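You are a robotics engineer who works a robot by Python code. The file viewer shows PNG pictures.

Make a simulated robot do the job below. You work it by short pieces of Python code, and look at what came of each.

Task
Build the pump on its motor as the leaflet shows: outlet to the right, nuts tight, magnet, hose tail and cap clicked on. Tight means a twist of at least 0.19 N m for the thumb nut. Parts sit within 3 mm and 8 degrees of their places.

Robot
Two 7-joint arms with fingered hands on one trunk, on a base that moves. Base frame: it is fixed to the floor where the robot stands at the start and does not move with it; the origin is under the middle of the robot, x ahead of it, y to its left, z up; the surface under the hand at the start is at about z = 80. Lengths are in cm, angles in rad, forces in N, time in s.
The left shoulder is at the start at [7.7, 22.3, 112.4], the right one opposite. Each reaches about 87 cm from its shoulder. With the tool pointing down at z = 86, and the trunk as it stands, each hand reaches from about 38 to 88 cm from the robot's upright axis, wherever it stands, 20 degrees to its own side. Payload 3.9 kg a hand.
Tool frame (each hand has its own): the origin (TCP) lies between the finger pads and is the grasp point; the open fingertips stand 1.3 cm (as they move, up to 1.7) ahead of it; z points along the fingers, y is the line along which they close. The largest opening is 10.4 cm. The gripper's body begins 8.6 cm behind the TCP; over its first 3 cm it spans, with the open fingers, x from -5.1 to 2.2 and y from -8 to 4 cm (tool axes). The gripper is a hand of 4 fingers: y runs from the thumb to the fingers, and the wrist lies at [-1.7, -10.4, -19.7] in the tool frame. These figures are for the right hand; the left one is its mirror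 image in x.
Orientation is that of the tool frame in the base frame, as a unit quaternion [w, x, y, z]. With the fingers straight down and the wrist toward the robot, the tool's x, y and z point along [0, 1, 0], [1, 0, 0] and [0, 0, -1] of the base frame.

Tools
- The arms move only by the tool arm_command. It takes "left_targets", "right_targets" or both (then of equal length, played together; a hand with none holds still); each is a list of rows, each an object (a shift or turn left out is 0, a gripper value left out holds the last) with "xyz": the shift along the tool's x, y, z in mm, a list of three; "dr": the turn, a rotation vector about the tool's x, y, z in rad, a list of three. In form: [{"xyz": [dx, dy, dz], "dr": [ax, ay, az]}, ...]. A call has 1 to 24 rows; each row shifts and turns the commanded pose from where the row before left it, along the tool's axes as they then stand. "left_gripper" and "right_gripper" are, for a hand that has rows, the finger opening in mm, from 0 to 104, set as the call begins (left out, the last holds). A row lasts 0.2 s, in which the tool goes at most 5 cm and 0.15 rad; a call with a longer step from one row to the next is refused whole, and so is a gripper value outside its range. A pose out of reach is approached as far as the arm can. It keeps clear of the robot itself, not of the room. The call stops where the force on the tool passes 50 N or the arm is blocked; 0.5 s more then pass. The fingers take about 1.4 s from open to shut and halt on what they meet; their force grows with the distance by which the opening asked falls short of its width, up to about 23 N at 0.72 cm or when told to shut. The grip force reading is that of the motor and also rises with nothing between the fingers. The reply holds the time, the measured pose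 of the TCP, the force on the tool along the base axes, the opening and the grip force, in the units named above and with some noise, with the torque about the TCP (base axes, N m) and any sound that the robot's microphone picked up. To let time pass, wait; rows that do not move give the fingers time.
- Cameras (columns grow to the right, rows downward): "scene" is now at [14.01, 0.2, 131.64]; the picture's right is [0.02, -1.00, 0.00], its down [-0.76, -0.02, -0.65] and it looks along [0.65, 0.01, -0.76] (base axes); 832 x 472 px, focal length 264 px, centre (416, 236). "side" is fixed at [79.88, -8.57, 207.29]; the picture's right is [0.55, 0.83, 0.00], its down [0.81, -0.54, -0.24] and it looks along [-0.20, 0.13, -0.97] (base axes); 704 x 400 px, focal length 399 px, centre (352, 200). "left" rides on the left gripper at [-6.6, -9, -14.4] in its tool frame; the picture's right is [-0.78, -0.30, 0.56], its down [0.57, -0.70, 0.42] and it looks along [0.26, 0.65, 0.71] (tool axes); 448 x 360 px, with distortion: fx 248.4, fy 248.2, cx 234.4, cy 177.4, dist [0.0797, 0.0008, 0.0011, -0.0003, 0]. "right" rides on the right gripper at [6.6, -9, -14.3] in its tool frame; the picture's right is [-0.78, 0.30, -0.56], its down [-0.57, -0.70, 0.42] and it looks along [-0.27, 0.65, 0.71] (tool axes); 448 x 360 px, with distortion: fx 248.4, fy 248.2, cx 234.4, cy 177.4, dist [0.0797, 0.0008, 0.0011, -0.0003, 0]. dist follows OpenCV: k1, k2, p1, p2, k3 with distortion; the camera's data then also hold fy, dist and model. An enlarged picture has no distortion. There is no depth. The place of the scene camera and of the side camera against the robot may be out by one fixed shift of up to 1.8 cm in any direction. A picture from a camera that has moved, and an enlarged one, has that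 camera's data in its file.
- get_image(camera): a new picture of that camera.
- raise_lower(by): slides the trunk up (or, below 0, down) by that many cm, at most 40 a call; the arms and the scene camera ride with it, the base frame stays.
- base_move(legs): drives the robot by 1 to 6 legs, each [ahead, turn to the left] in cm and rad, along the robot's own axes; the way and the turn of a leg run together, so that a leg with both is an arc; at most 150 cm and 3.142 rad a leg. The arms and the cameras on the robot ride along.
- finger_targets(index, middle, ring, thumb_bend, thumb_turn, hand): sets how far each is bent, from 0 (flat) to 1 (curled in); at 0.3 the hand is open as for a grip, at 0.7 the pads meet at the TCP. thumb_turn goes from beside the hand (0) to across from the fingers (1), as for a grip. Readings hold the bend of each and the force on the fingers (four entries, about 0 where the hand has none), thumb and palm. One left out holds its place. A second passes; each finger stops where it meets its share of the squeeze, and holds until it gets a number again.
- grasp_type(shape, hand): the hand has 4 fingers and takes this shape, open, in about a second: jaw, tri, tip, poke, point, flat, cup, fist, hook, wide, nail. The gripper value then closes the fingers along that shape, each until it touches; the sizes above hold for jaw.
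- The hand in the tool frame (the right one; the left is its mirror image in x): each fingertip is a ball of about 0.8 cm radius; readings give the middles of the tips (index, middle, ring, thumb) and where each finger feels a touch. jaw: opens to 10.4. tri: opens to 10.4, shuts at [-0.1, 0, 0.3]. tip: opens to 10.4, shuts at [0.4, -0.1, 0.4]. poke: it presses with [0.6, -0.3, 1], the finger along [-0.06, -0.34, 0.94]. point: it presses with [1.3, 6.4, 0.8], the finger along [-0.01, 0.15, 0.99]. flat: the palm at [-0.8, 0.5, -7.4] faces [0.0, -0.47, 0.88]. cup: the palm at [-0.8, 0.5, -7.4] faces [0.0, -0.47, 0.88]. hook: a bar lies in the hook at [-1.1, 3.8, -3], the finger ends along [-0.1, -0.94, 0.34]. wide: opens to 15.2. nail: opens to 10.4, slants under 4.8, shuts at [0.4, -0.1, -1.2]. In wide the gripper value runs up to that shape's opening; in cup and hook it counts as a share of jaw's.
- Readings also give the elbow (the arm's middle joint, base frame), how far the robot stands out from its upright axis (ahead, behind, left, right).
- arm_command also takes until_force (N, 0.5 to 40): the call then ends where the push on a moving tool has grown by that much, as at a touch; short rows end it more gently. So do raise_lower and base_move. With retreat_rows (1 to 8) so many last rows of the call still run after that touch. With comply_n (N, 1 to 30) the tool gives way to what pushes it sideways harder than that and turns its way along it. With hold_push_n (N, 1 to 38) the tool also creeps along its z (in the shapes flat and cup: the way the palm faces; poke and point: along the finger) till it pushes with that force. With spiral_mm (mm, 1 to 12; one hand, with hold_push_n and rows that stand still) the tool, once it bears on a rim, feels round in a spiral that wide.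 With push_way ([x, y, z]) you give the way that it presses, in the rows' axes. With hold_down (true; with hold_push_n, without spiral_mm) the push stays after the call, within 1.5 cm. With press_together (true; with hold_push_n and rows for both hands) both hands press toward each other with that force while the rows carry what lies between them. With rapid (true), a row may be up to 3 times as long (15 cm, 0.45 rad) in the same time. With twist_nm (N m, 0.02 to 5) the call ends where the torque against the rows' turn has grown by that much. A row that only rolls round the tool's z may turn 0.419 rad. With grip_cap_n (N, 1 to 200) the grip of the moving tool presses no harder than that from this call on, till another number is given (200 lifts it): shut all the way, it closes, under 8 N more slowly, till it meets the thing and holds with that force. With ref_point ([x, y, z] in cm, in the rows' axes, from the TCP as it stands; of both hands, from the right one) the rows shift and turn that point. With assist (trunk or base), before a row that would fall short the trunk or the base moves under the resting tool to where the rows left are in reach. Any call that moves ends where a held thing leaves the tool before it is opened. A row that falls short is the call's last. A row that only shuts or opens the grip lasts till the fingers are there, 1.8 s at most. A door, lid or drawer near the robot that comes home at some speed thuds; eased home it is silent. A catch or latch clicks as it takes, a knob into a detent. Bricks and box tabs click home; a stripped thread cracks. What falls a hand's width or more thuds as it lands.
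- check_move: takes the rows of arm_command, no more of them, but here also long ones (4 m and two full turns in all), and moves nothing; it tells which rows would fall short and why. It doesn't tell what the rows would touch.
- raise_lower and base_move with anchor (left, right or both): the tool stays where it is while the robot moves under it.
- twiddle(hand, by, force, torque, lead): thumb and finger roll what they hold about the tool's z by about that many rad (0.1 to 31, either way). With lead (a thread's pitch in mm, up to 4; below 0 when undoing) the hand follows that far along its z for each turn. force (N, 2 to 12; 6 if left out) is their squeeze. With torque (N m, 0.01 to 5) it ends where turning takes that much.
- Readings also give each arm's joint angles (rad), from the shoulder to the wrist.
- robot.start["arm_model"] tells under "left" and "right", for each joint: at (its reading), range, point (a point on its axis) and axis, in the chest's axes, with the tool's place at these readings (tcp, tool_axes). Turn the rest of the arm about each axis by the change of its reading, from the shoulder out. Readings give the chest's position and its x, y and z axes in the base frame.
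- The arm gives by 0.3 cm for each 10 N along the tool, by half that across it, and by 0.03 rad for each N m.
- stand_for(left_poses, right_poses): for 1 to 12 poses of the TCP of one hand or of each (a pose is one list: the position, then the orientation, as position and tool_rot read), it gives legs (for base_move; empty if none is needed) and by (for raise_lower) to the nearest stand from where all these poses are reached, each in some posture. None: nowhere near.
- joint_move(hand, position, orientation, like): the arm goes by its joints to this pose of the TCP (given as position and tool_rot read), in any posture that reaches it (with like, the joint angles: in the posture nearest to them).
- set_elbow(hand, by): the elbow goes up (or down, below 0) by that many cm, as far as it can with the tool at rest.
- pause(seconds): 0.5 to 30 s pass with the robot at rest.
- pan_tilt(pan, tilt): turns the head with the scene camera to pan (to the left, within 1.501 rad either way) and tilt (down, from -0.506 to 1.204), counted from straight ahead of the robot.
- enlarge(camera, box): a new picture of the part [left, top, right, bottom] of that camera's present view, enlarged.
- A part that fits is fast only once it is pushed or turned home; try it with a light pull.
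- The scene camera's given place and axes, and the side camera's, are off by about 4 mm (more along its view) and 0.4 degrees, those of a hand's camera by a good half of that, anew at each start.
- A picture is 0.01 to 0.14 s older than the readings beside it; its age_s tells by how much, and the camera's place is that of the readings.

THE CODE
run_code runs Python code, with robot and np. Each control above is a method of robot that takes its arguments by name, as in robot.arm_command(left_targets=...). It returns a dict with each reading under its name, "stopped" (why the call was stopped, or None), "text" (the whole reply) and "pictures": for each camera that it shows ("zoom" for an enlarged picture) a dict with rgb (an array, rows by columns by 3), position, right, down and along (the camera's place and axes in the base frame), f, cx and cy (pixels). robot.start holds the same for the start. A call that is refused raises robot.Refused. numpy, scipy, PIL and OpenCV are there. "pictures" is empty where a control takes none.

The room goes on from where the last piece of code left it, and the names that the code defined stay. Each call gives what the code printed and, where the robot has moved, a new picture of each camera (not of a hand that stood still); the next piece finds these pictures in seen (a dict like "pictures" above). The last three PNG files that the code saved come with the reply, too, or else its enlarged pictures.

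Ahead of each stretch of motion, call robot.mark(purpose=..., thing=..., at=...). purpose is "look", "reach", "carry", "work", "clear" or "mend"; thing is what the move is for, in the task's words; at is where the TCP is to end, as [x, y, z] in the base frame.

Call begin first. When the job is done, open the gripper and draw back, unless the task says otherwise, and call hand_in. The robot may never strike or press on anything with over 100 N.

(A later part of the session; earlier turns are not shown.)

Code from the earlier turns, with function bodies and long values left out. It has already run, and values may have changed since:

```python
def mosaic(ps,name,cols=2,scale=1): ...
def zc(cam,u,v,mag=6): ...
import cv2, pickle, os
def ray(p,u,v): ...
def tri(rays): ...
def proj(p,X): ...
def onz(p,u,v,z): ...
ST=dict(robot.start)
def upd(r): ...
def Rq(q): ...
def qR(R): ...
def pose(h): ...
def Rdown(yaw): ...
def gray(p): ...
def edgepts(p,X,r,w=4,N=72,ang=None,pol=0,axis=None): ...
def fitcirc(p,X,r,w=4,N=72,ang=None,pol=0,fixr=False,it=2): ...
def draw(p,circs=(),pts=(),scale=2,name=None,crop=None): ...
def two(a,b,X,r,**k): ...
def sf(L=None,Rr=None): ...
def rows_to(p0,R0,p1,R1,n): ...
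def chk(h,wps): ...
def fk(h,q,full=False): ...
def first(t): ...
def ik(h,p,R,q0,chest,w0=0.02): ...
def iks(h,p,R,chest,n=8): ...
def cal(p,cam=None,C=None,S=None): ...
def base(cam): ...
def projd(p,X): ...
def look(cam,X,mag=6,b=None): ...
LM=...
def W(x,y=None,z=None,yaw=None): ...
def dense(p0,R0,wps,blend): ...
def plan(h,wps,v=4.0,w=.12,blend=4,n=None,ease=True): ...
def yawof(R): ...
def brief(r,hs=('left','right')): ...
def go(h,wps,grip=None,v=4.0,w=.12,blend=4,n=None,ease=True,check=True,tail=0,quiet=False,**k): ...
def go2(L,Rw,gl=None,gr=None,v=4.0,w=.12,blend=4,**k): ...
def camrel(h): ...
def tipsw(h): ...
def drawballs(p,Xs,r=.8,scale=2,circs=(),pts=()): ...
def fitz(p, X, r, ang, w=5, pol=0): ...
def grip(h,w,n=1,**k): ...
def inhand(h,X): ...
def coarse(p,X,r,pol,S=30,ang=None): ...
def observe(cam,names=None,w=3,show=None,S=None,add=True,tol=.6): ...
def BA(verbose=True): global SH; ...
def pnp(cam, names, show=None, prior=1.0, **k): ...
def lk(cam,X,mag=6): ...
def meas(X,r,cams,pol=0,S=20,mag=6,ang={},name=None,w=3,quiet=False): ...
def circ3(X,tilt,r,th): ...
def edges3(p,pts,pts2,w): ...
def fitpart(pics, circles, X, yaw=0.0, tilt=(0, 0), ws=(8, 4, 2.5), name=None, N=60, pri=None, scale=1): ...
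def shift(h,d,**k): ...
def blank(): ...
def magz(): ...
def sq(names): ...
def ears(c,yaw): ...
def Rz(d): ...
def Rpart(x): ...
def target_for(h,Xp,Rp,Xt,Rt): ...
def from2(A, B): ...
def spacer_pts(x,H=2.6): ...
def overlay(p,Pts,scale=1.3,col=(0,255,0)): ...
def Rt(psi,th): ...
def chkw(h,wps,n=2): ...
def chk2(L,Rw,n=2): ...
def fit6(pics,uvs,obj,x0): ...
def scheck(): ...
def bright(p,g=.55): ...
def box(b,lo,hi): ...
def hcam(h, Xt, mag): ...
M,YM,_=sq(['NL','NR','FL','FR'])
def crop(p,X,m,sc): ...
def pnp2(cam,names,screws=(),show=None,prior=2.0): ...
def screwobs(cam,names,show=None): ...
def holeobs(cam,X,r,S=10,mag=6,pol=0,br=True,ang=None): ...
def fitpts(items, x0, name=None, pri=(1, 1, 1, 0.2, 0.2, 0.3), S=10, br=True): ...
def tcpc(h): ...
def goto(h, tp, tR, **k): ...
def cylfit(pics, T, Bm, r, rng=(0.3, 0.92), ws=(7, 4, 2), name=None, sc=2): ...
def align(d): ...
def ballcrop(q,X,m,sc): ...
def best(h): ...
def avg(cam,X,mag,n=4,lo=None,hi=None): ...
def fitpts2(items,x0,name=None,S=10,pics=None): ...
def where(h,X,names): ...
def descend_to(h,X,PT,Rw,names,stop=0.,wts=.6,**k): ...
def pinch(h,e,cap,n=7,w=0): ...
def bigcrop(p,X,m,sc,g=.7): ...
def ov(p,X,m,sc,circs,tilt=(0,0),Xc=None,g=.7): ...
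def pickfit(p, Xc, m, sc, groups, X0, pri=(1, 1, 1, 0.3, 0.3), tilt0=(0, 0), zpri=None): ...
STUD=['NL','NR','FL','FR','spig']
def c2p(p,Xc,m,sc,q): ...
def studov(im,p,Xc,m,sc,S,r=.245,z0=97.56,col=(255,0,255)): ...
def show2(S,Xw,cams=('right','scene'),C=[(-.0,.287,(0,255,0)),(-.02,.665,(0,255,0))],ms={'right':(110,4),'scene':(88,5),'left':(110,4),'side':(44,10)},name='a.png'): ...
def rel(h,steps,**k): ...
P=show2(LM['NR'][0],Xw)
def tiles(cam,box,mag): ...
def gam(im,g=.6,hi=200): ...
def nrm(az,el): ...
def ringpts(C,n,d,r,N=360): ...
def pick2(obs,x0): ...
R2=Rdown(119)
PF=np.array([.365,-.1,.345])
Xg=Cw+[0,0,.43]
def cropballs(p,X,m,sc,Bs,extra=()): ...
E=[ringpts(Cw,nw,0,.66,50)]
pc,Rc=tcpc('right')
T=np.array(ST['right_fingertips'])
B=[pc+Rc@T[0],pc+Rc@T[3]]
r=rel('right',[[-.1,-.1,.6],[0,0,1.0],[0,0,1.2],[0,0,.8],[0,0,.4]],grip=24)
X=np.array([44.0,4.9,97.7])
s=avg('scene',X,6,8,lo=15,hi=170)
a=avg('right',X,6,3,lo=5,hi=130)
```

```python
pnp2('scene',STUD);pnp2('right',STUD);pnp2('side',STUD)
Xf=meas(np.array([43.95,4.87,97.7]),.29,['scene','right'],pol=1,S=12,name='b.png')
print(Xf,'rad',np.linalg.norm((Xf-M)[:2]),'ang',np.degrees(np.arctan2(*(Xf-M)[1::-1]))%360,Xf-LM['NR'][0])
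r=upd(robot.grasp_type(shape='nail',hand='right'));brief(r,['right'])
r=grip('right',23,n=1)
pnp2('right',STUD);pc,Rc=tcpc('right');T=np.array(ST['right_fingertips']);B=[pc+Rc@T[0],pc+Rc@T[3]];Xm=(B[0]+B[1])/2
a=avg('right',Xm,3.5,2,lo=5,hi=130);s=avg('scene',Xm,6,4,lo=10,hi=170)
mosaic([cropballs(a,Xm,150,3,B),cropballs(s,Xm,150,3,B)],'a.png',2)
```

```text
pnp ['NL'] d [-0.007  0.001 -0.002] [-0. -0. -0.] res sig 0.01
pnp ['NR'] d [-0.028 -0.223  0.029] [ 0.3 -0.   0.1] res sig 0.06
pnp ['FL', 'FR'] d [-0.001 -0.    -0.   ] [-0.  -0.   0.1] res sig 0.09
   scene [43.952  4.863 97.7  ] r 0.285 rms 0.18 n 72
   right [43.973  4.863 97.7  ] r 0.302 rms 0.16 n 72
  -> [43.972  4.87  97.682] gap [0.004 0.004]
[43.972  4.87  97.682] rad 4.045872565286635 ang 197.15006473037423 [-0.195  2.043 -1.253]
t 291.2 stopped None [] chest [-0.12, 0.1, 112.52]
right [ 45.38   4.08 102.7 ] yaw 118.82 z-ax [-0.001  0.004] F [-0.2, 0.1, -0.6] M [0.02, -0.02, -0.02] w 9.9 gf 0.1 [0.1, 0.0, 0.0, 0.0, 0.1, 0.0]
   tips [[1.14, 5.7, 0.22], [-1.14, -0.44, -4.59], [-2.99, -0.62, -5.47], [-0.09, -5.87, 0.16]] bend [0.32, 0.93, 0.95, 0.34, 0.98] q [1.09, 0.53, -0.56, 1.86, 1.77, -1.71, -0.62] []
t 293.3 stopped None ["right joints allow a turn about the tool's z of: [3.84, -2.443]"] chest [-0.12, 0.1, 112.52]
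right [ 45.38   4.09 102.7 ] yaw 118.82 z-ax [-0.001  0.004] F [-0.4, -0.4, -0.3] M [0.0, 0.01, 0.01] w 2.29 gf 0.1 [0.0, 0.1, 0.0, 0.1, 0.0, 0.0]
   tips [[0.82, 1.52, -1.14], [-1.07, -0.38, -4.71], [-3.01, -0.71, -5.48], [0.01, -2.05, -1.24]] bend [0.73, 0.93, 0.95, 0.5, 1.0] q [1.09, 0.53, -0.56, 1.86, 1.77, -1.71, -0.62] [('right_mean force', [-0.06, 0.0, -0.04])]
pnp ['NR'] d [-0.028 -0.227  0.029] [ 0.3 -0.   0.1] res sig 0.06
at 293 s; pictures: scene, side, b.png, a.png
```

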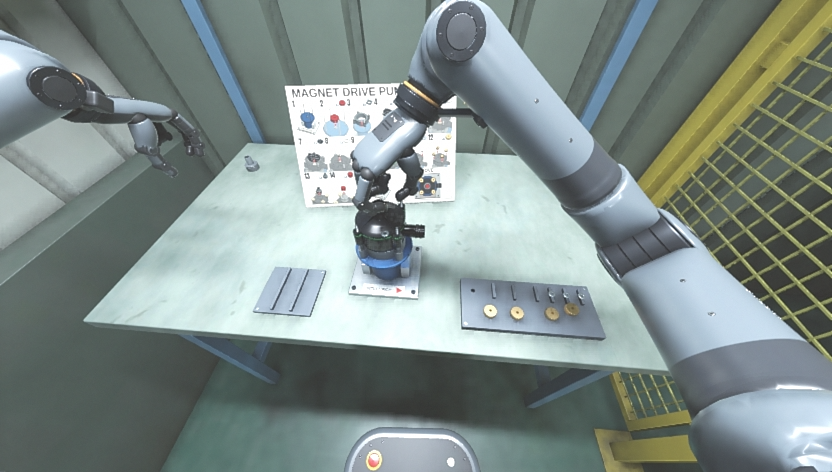

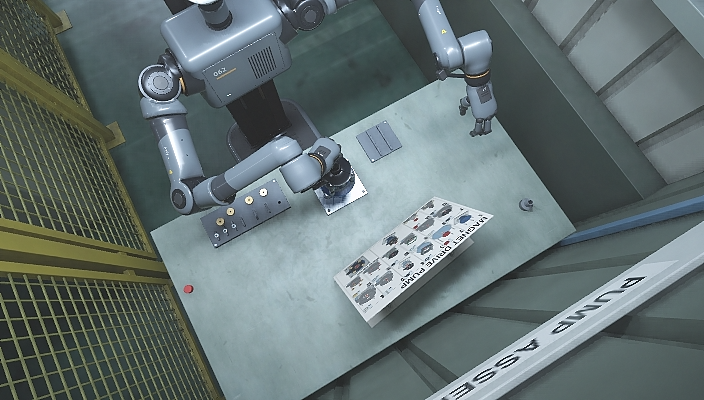

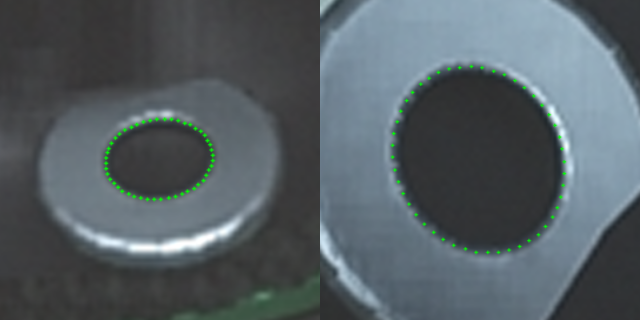

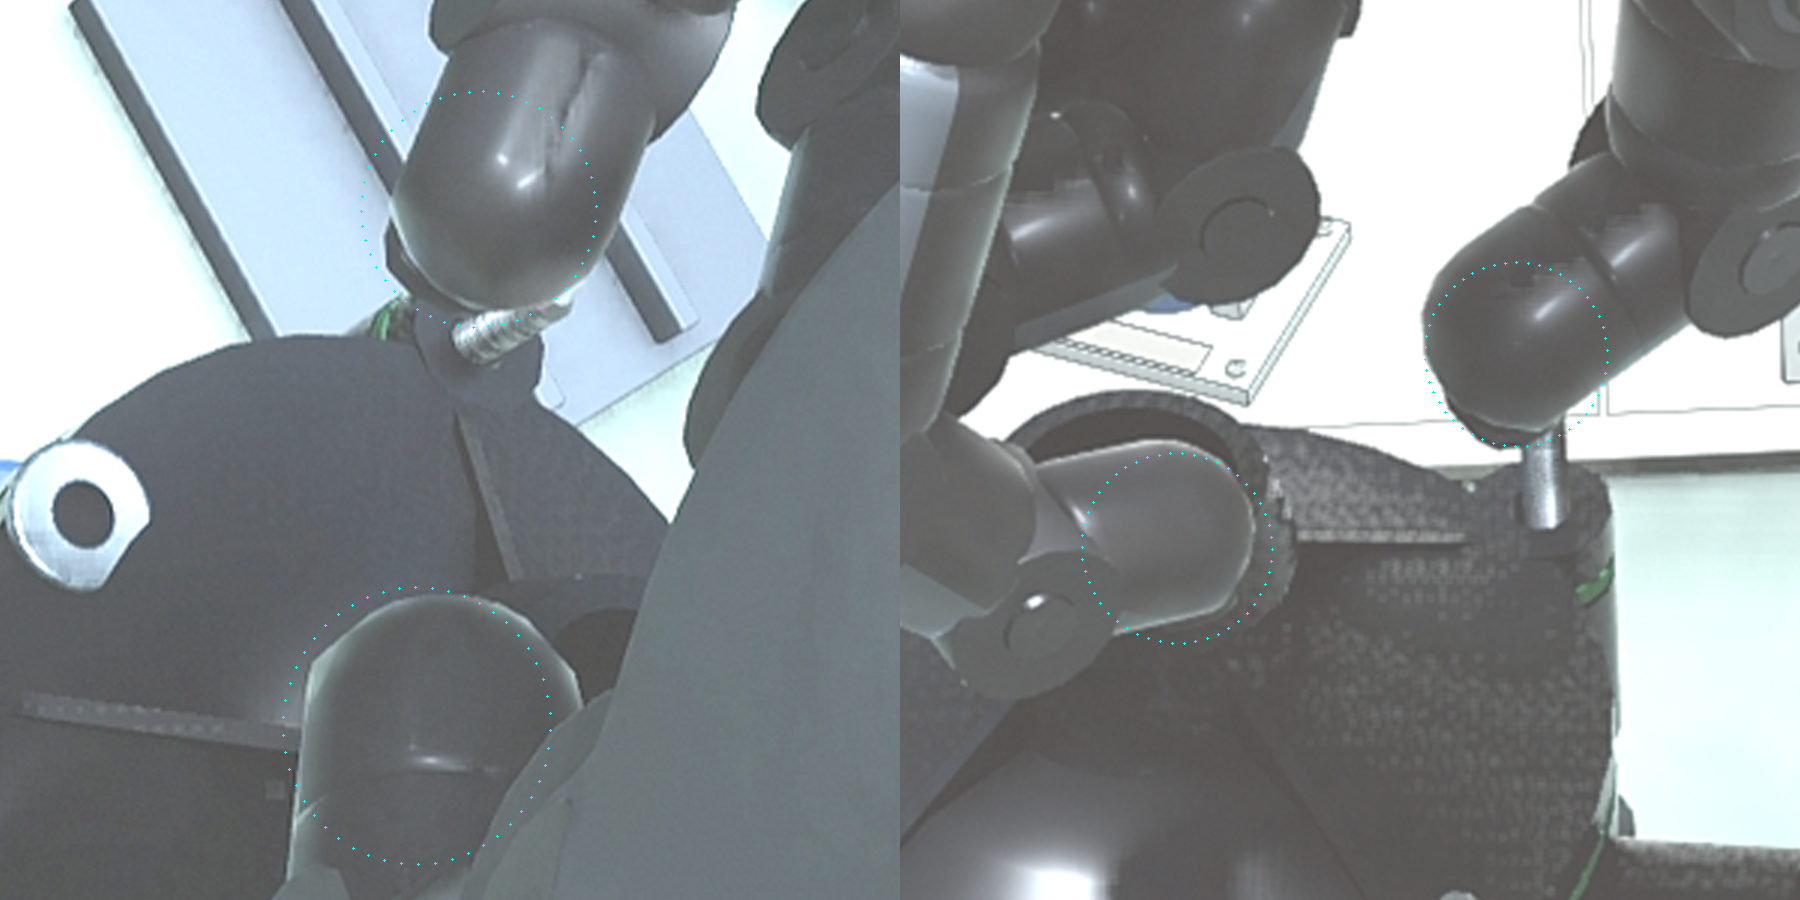

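```python
PN=np.array([.4,-.2,-.35])
for yw in (-60,-66):
    R3=Rdown(yw);tp=np.r_[Xf[:2],97.53]-R3@PN
    p,R=pose('right')
    wp=[W(45,4,104,60),W(44.5,4.3,104,0),W(tp+[0,0,5.5],R3),W(tp,R3)]
    print(yw,tp,chkw('right',wp))
    print(chkw('right',[W(45,4,104,180),W(44.5,4.3,104,240),W(tp+[0,0,5.5],R3),W(tp,R3)]))
s=avg('scene',B[1],6,8,lo=10,hi=110);a=avg('right',B[0],6,4,lo=5,hi=110)
mosaic([cropballs(s,B[1],60,7,B),cropballs(a,B[0],105,4,B)],'a.png',2)
```

```text
-60 [43.725  4.497 97.18 ] every row is in reach
right hand would fall short: row 5, 6, 7, 8 (row 5: joint 6, 7 at its end (1 is at the shoulder); short by 0.2 cm and 0.14 rad; another posture of the arm reaches the last pose; with assist the robot looks for a place from which the rows are in reach)
-66 [43.688  4.525 97.18 ] every row is in reach
right hand would fall short: row 5, 6, 7, 8 (row 5: joint 6, 7 at its end (1 is at the shoulder); short by 0.1 cm and 0.105 rad; another posture of the arm reaches the last pose; with assist the robot looks for a place from which the rows are in reach)
at 293 s; pictures: scene, side, a.png
```

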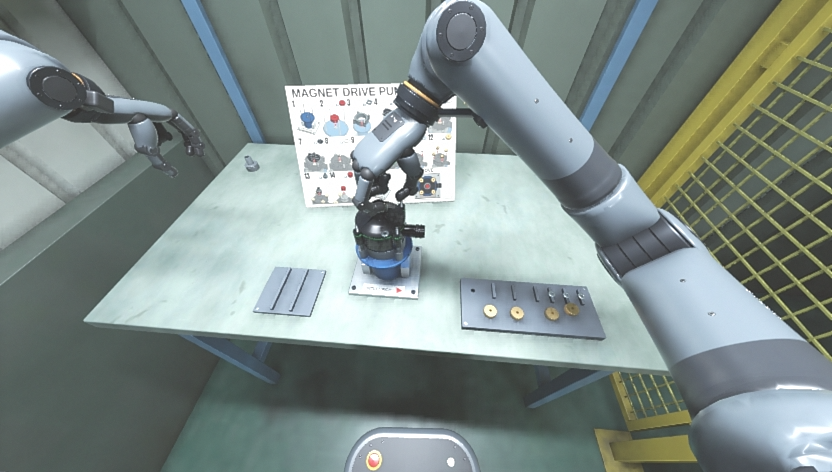

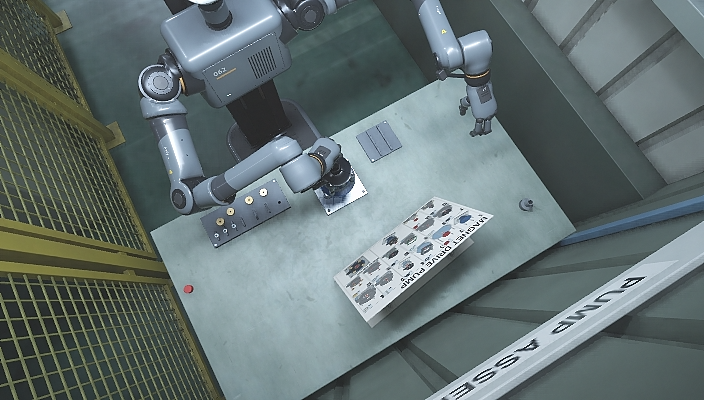

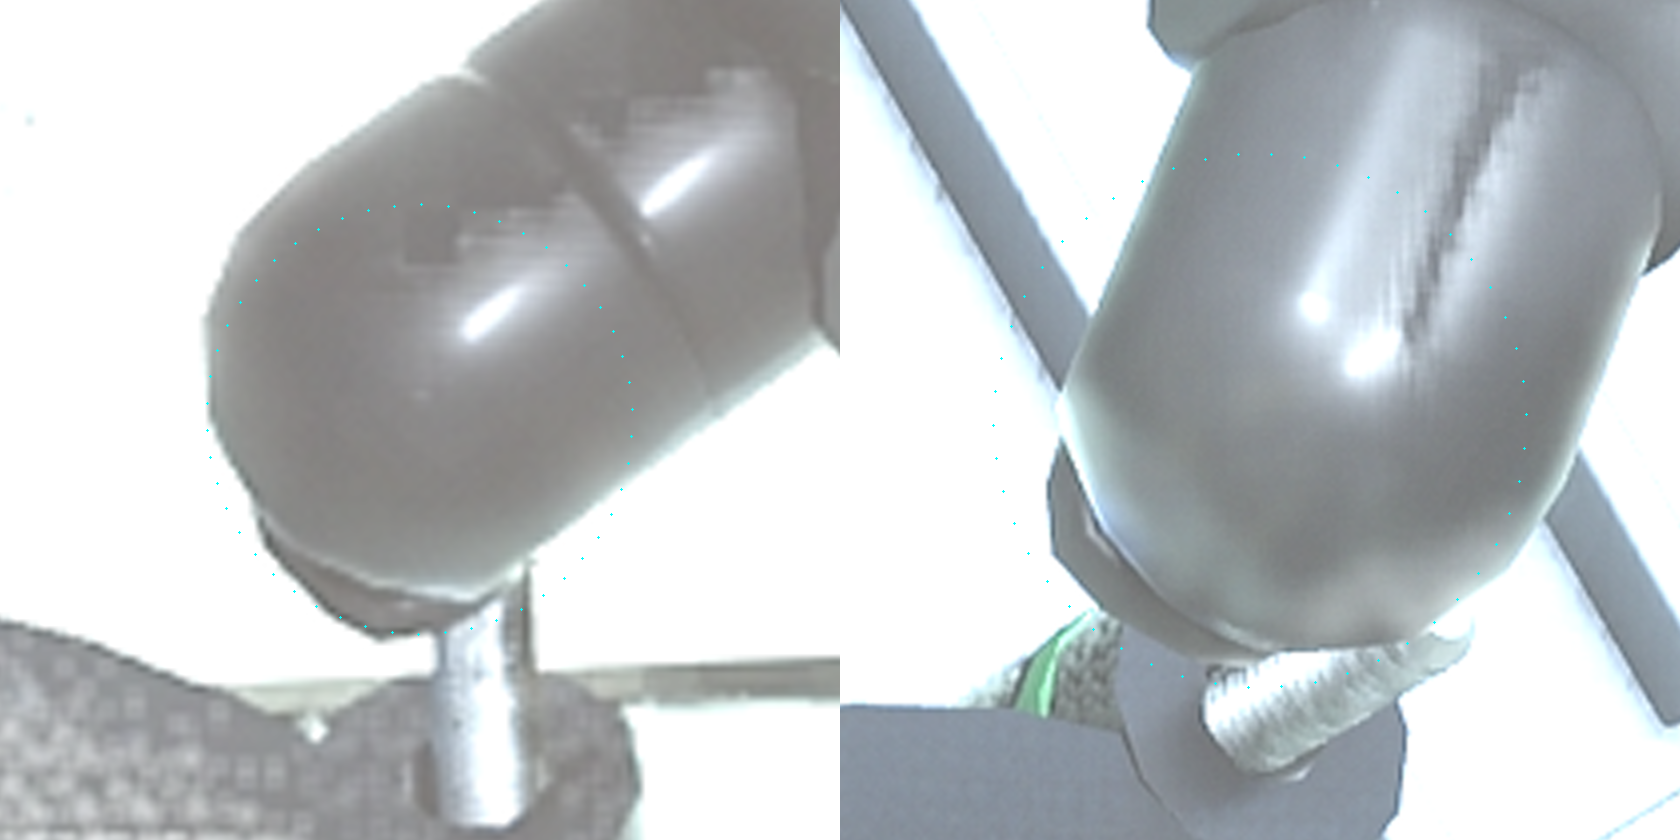

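```python
R3=Rdown(-61);tp=np.r_[Xf[:2],97.53]-R3@PN
robot.mark(purpose='mend',thing='steel washer',at=tp.tolist())
r=go('right',[W(45,4,103.3,60),W(44.3,4.3,103,0),W(tp+[0,0,4.8],-50),W(tp+[0,0,2.1],R3)],v=2.,w=.148,blend=1.5)
def view(X,cams=('right','scene','side'),extra=(),mg=4,name='a.png',balls=True):
    global pc,Rc,B,P
    pc,Rc=tcpc('right');T=np.array(ST['right_fingertips']);B=[pc+Rc@T[0],pc+Rc@T[3]] if balls else []
    P={};ims=[]
    for c in cams:
        P[c]=avg(c,X,mg if c=='right' else 6,2 if c=='right' else 4,lo=5,hi=130 if c=='right' else 170)
        m={'right':150,'scene':112,'side':50}[c];sz=900 if len(cams)<3 else 660
        ims.append(cropballs(P[c],X,m,sz/2/m,B,extra))
    mosaic(ims,name,len(ims))
a_,b_=where('right',Xf,STUD)
view(Xf+[0,0,1],extra=[ringpts(Xf,np.array([0,0,1.]),0,.66,50)])
```

```text
t 298.3 stopped None ["right joints allow a turn about the tool's z of: [0.524, -5.585]"] chest [-0.11, 0.12, 112.56]
right [43.69  4.58 99.58] yaw -60.71 z-ax [ 0.005 -0.003] F [0.1, 0.6, 0.5] M [-0.03, -0.01, -0.01] w 2.35 gf 0.0 [0.0, 0.0, 0.0, 0.0, 0.0, 0.0]
   tips [[0.95, 1.8, -1.18], [-1.08, -0.39, -4.64], [-3.03, -0.69, -5.43], [0.0, -1.96, -1.21]] bend [0.72, 0.93, 0.95, 0.5, 1.0] q [2.07, 0.52, -1.58, 1.98, 1.8, -1.8, 2.82] []
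pnp ['NL', 'spig'] d [ 0.161 -0.141 -0.236] [ 0.5 -0.1 -1.3] res sig 0.57
in tool: cam [ 0.416 -0.271  2.072] read [ 0.382 -0.124  1.899]
at 298 s; pictures: scene, right, side, a.png
```

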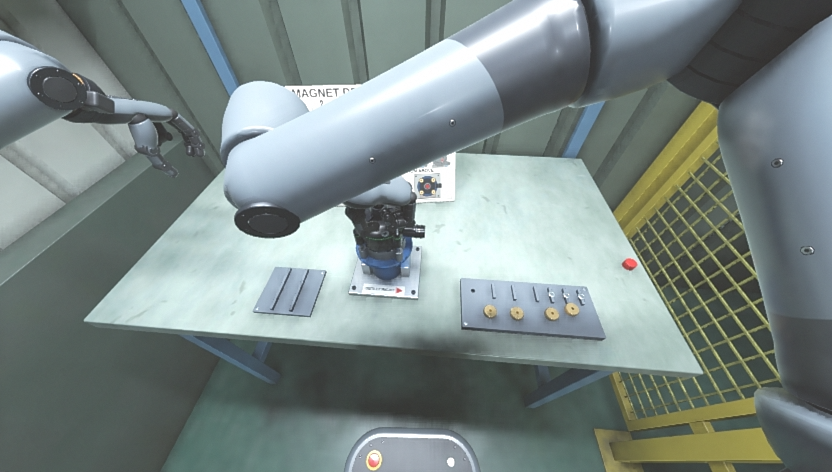

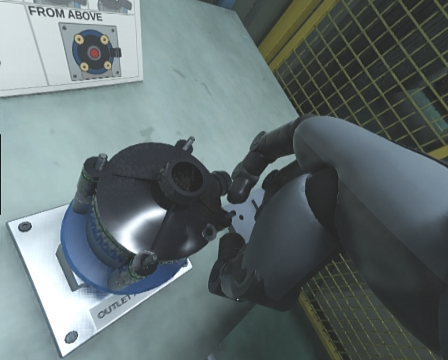

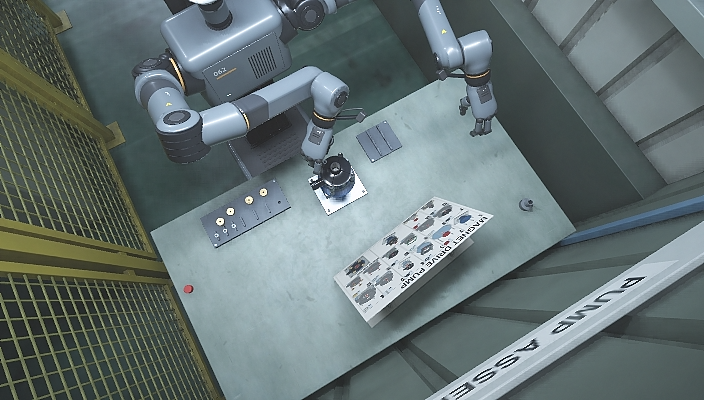

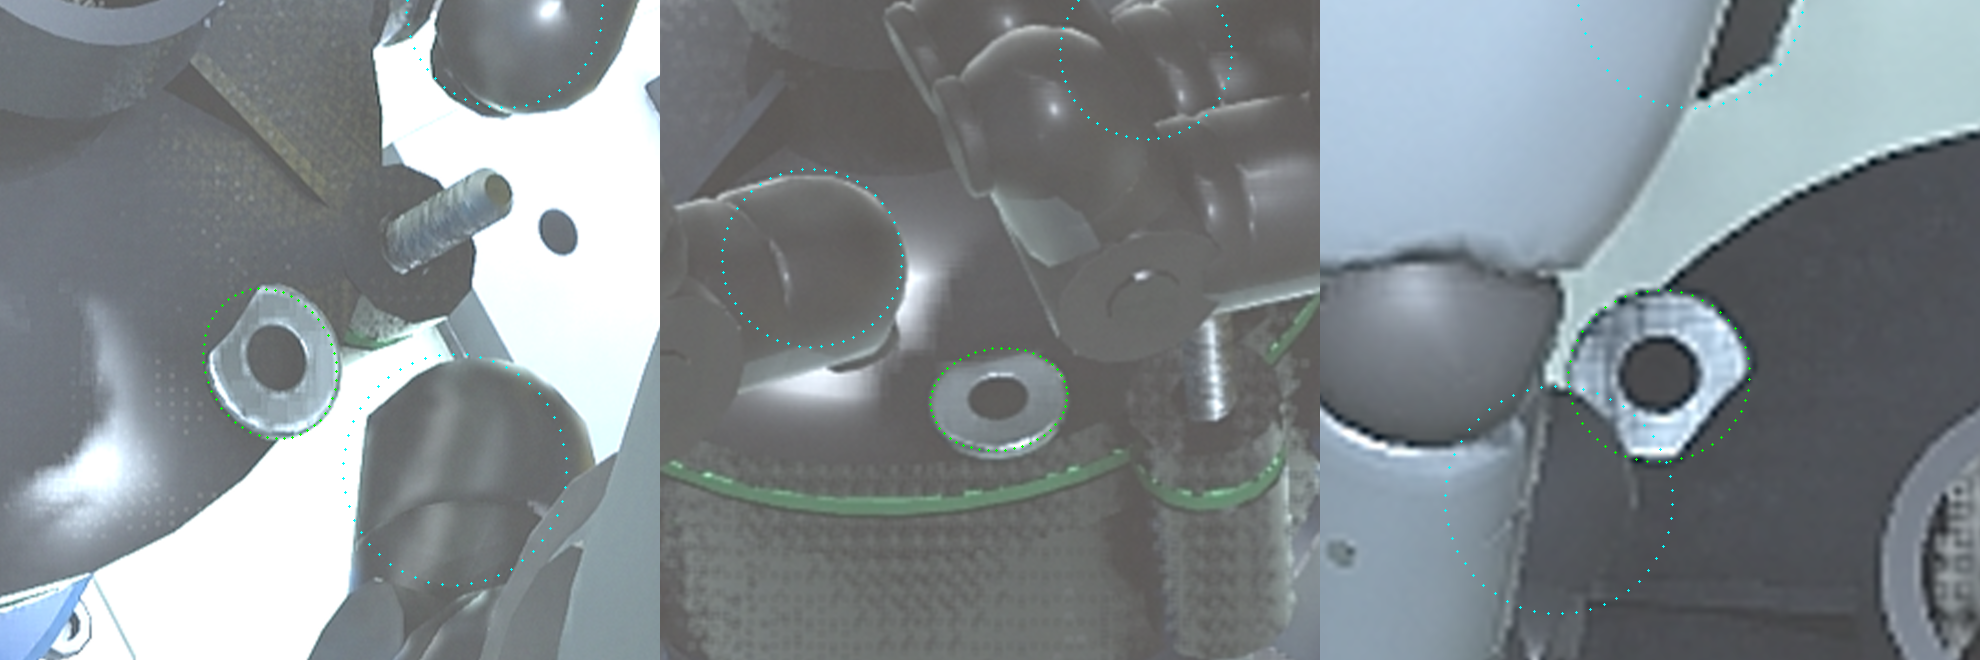

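```python
s=avg('scene',B[1],6,8,lo=10,hi=140);a=avg('right',B[0],6,4,lo=5,hi=130)
T=np.array(ST['right_fingertips'])
def toolgrid(p,Xc,m,sc,T0,im):
    c=proj(p,Xc)[0]
    for dy in np.arange(-.8,.81,.2):
        for dz in np.arange(0,1.21,.2):
            u,v=(proj(p,pc+Rc@(T0+[0,dy,dz]))[0]-c+m)*sc; cv2.circle(im,(int(u),int(v)),3 if abs(dy)<.01 or dz<.01 else 2,(255,0,0) if abs(dy)<.01 or dz<.01 else (255,255,0),-1)
    return im
mosaic([toolgrid(s,B[1],60,7,T[3],cropballs(s,B[1],60,7,B)),toolgrid(a,B[0],105,4,T[0],cropballs(a,B[0],105,4,B))],'a.png',2)
```

```text
at 298 s; pictures: a.png
```

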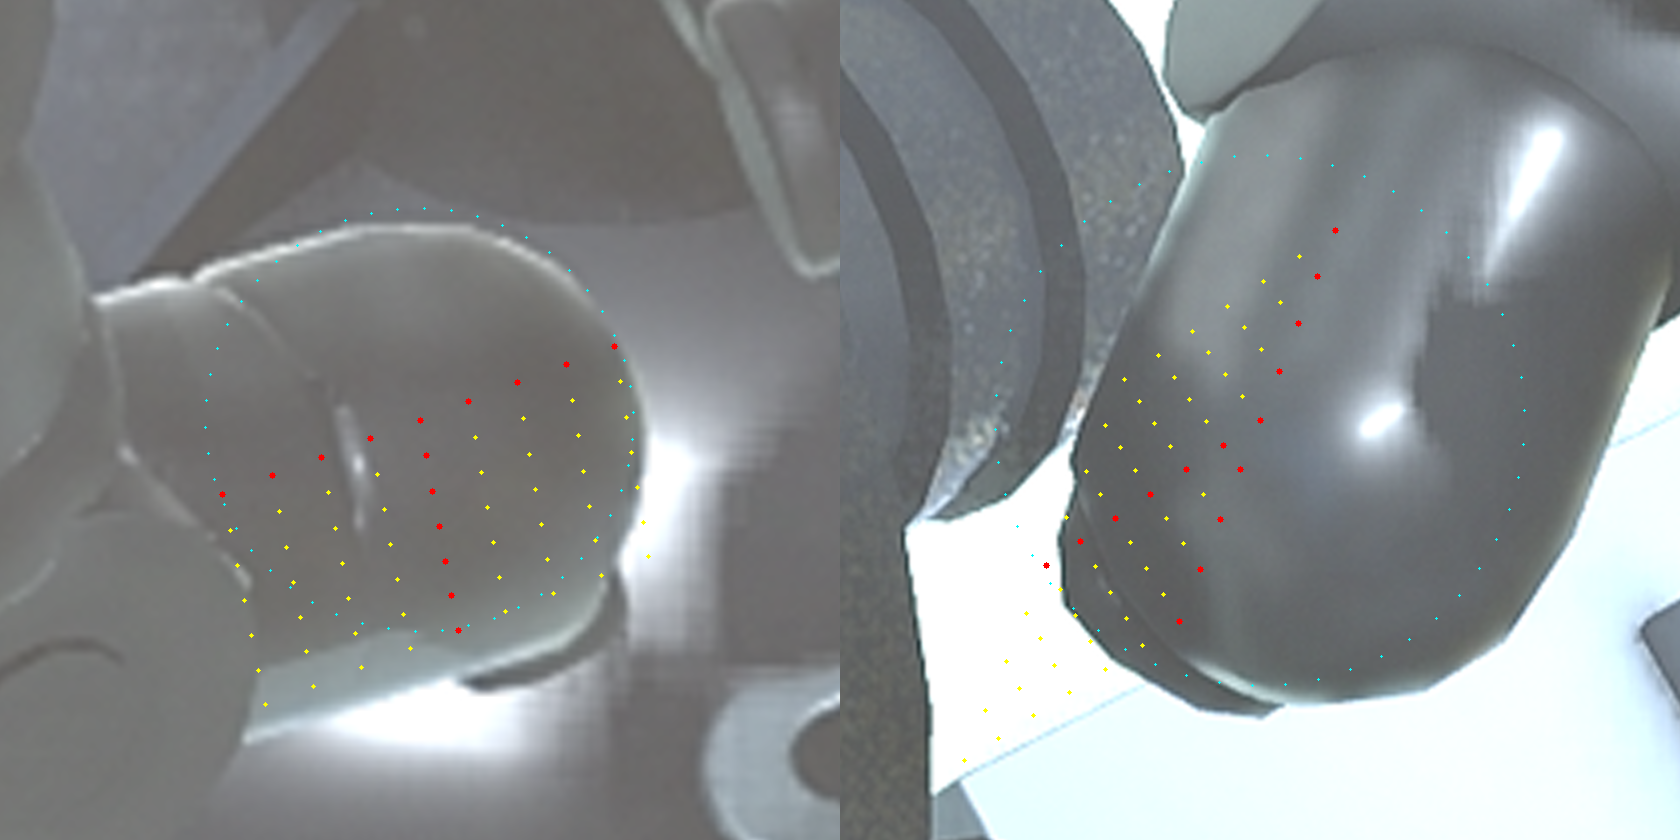

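```python
LM['fw']=[Xf.copy(),.29,1]
a_,b_=where('right',Xf,STUD+['fw'])
PN=np.array([.32,-.1,-.5])
e=.7*a_+.3*b_-PN;p,R=pose('right');print(e)
r=go('right',[W(p+R@e+[0,0,.35],R)],grip=19,v=.5,until_force=2.5)
a_,b_=where('right',Xf,STUD+['fw'])
view(Xf+[0,0,.3],extra=[ringpts(Xf,np.array([0,0,1.]),0,.66,50)])
```

```text
pnp ['NL', 'spig', 'fw'] d [ 0.196 -0.154 -0.193] [-1.4 -2.8  0.3] res sig 8.16
in tool: cam [ 0.418 -0.27   2.03 ] read [ 0.382 -0.124  1.899]
[ 0.087 -0.126  2.491]
t 300.0 stopped None ["right joints allow a turn about the tool's z of: [0.524, -2.269]"] chest [-0.17, 0.07, 112.5]
right [43.6   4.51 97.34] yaw -60.68 z-ax [ 0.005 -0.005] F [-2.9, -2.5, 2.7] M [-0.07, -0.05, -0.11] w 1.98 gf 0.1 [0.1, 0.0, 0.0, 0.0, 0.0, 0.0]
   tips [[0.91, 1.59, -1.17], [-1.15, -0.3, -4.45], [-2.99, -0.63, -5.35], [0.0, -1.8, -1.3]] bend [0.72, 0.93, 0.95, 0.5, 1.0] q [2.16, 0.48, -1.7, 1.98, 1.84, -1.66, 2.83] []
pnp ['NL', 'NR', 'spig', 'fw'] d [ 0.029 -0.108 -0.107] [-2.9 -3.5  1.4] res sig 17.47
in tool: cam [ 0.502 -0.208 -0.342] read [ 0.501 -0.13  -0.341]
at 300 s; pictures: scene, right, side, a.png
```

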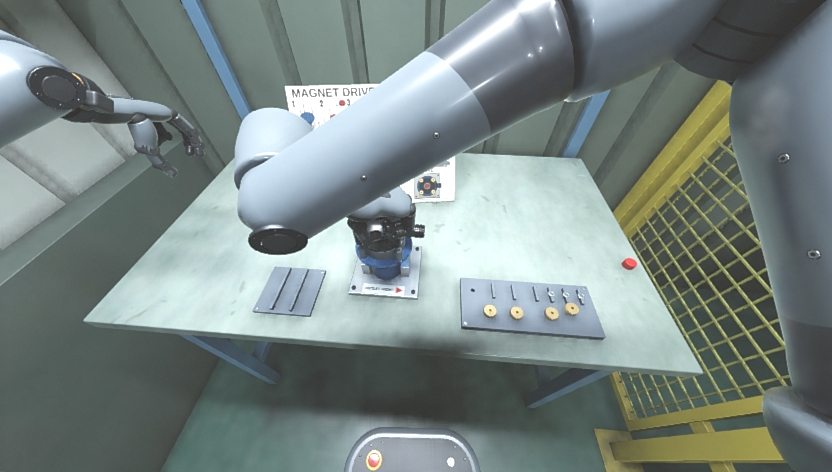

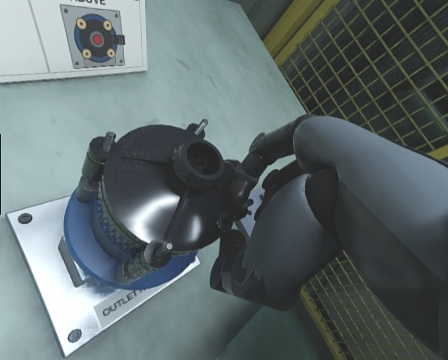

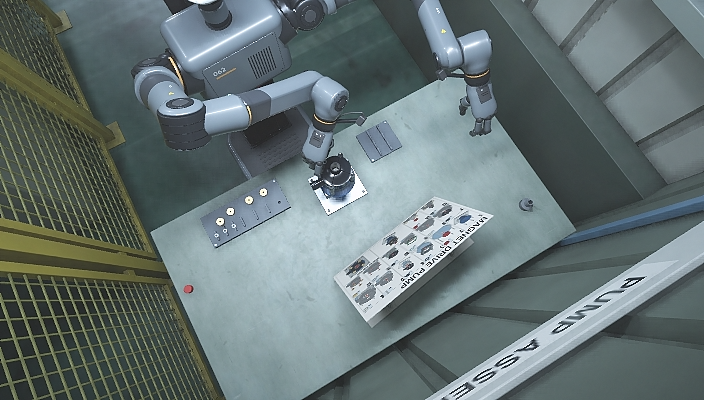

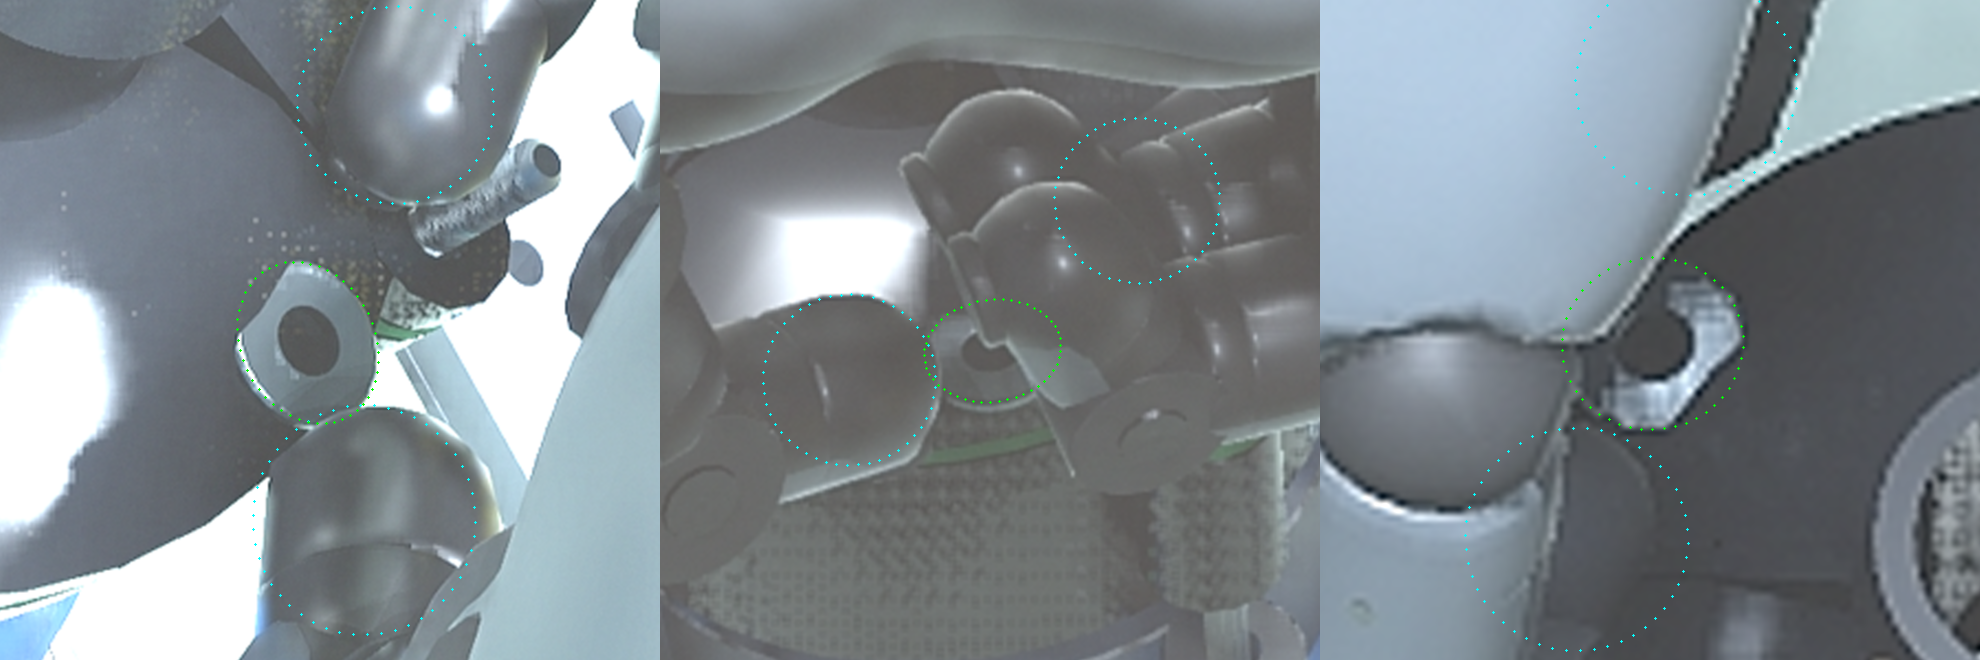

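```python
rows=[{'xyz':[0,0,0],'dr':[-.02,0,0]}]*2+[{'xyz':[0,0,0]}]*4
r=upd(robot.arm_command(right_targets=rows,ref_point=[.9,1.2,-.3],hold_push_n=5));brief(r,['right'])
a_,b_=where('right',Xf,['NL','NR','FL','FR'])
view(Xf+[0,0,.3],extra=[ringpts(Xf,np.array([0,0,1.]),0,.66,50)],mg=5)
```

```text
t 301.4 stopped None ["right joints allow a turn about the tool's z of: [0.349, -2.269]"] chest [-0.12, 0.06, 112.65]
right [43.58  4.32 97.12] yaw -60.93 z-ax [ 0.021 -0.04 ] F [-4.8, -4.2, 6.1] M [-0.14, -0.17, -0.16] w 2.03 gf 0.0 [0.7, 0.1, 0.0, 0.0, 0.1, 0.0]
   tips [[0.88, 1.53, -1.3], [-1.15, -0.3, -4.45], [-2.99, -0.63, -5.35], [0.0, -1.8, -1.3]] bend [0.73, 0.93, 0.95, 0.5, 1.0] q [2.17, 0.45, -1.71, 1.97, 1.84, -1.69, 2.84] [('right_mean force', [-3.6, -3.26, 3.49]), ('right_touch', [[0.15, 1.67, -1.26], None, None, None])]
pnp ['NL'] d [-0.027 -0.033  0.002] [ 0. -0.  0.] res sig 0.01
in tool: cam [ 0.65  -0.288 -0.664] read [ 0.609 -0.265 -0.575]
at 301 s; pictures: scene, side, a.png
```

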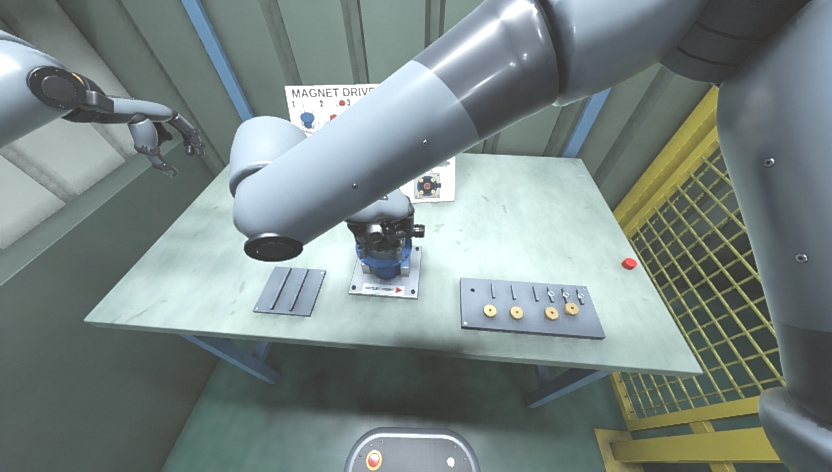

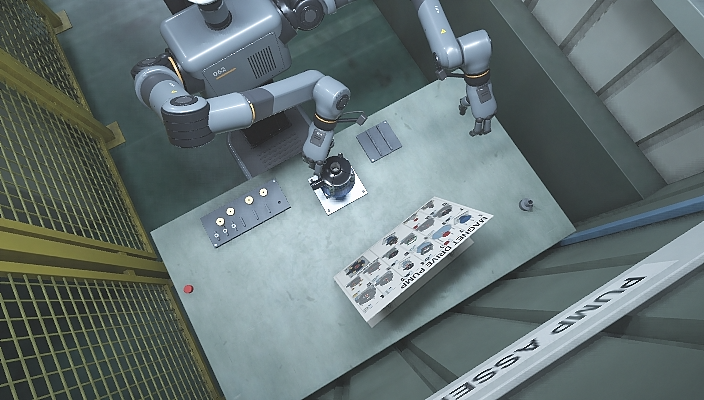

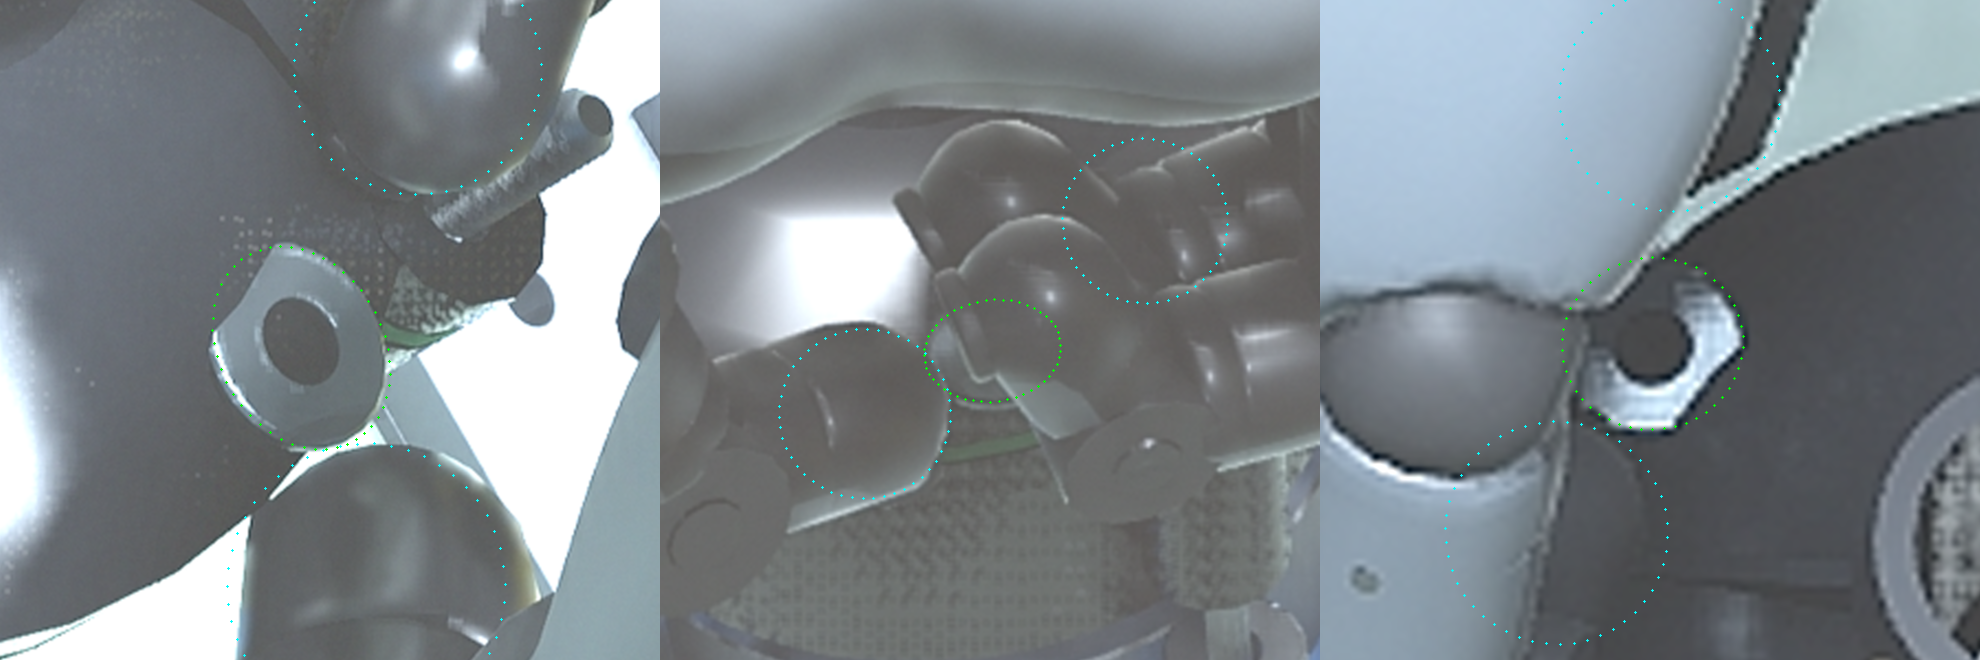

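```python
rows=[{'xyz':[0,0,0],'dr':[.017,0,0]}]*2
r=upd(robot.arm_command(right_targets=rows,ref_point=[.9,1.2,-.4]));brief(r,['right'])
r=upd(robot.arm_command(right_targets=[{'xyz':[0,0,0]}]*8,right_gripper=0.,grip_cap_n=5,hold_push_n=4));brief(r,['right'])
a_,b_=where('right',Xf,['NL','NR','FL','FR'])
view(Xf+[0,0,.3],extra=[ringpts(Xf,np.array([0,0,1.]),0,.66,50)],mg=5)
```

```text
t 302.0 stopped None ["right joints allow a turn about the tool's z of: [0.524, -2.269]"] chest [-0.16, 0.03, 112.65]
right [43.54  4.36 97.04] yaw -61.29 z-ax [ 0.014 -0.013] F [-6.4, -5.1, 6.2] M [-0.15, -0.12, -0.17] w 1.96 gf 0.1 [0.7, 0.1, 0.0, 0.0, 0.0, 0.0]
   tips [[1.01, 1.52, -1.18], [-1.15, -0.3, -4.45], [-2.99, -0.63, -5.35], [0.0, -1.8, -1.3]] bend [0.73, 0.93, 0.95, 0.5, 1.0] q [2.16, 0.47, -1.7, 1.98, 1.84, -1.67, 2.84] [('right_touch', [[0.24, 1.74, -1.2], None, None, None])]
t 305.5 stopped None ["right joints allow a turn about the tool's z of: [0.524, -2.269]"] chest [-0.23, 0.06, 112.65]
right [43.38  4.74 96.95] yaw -60.71 z-ax [ 0.007 -0.011] F [-3.9, 0.8, 2.2] M [-0.08, -0.13, 0.03] w 0.01 gf 4.8 [0.1, 0.1, 0.0, 0.0, 0.0, 0.1]
   tips [[0.78, -0.05, -1.28], [-1.17, -0.18, -5.52], [-2.91, -0.56, -6.27], [-0.28, -0.66, -1.57]] bend [0.78, 0.99, 1.0, 0.55, 1.0] q [2.16, 0.47, -1.7, 1.98, 1.84, -1.67, 2.83] [('right_mean force', [-3.88, 2.16, 3.31])]
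pnp ['NL', 'FL'] d [-0.033 -0.082 -0.01 ] [ 0.1 -0.   0.2] res sig 0.05
in tool: cam [ 0.55   0.014 -0.868] read [ 0.58   0.185 -0.729]
at 307 s; pictures: scene, right, side, a.png
```

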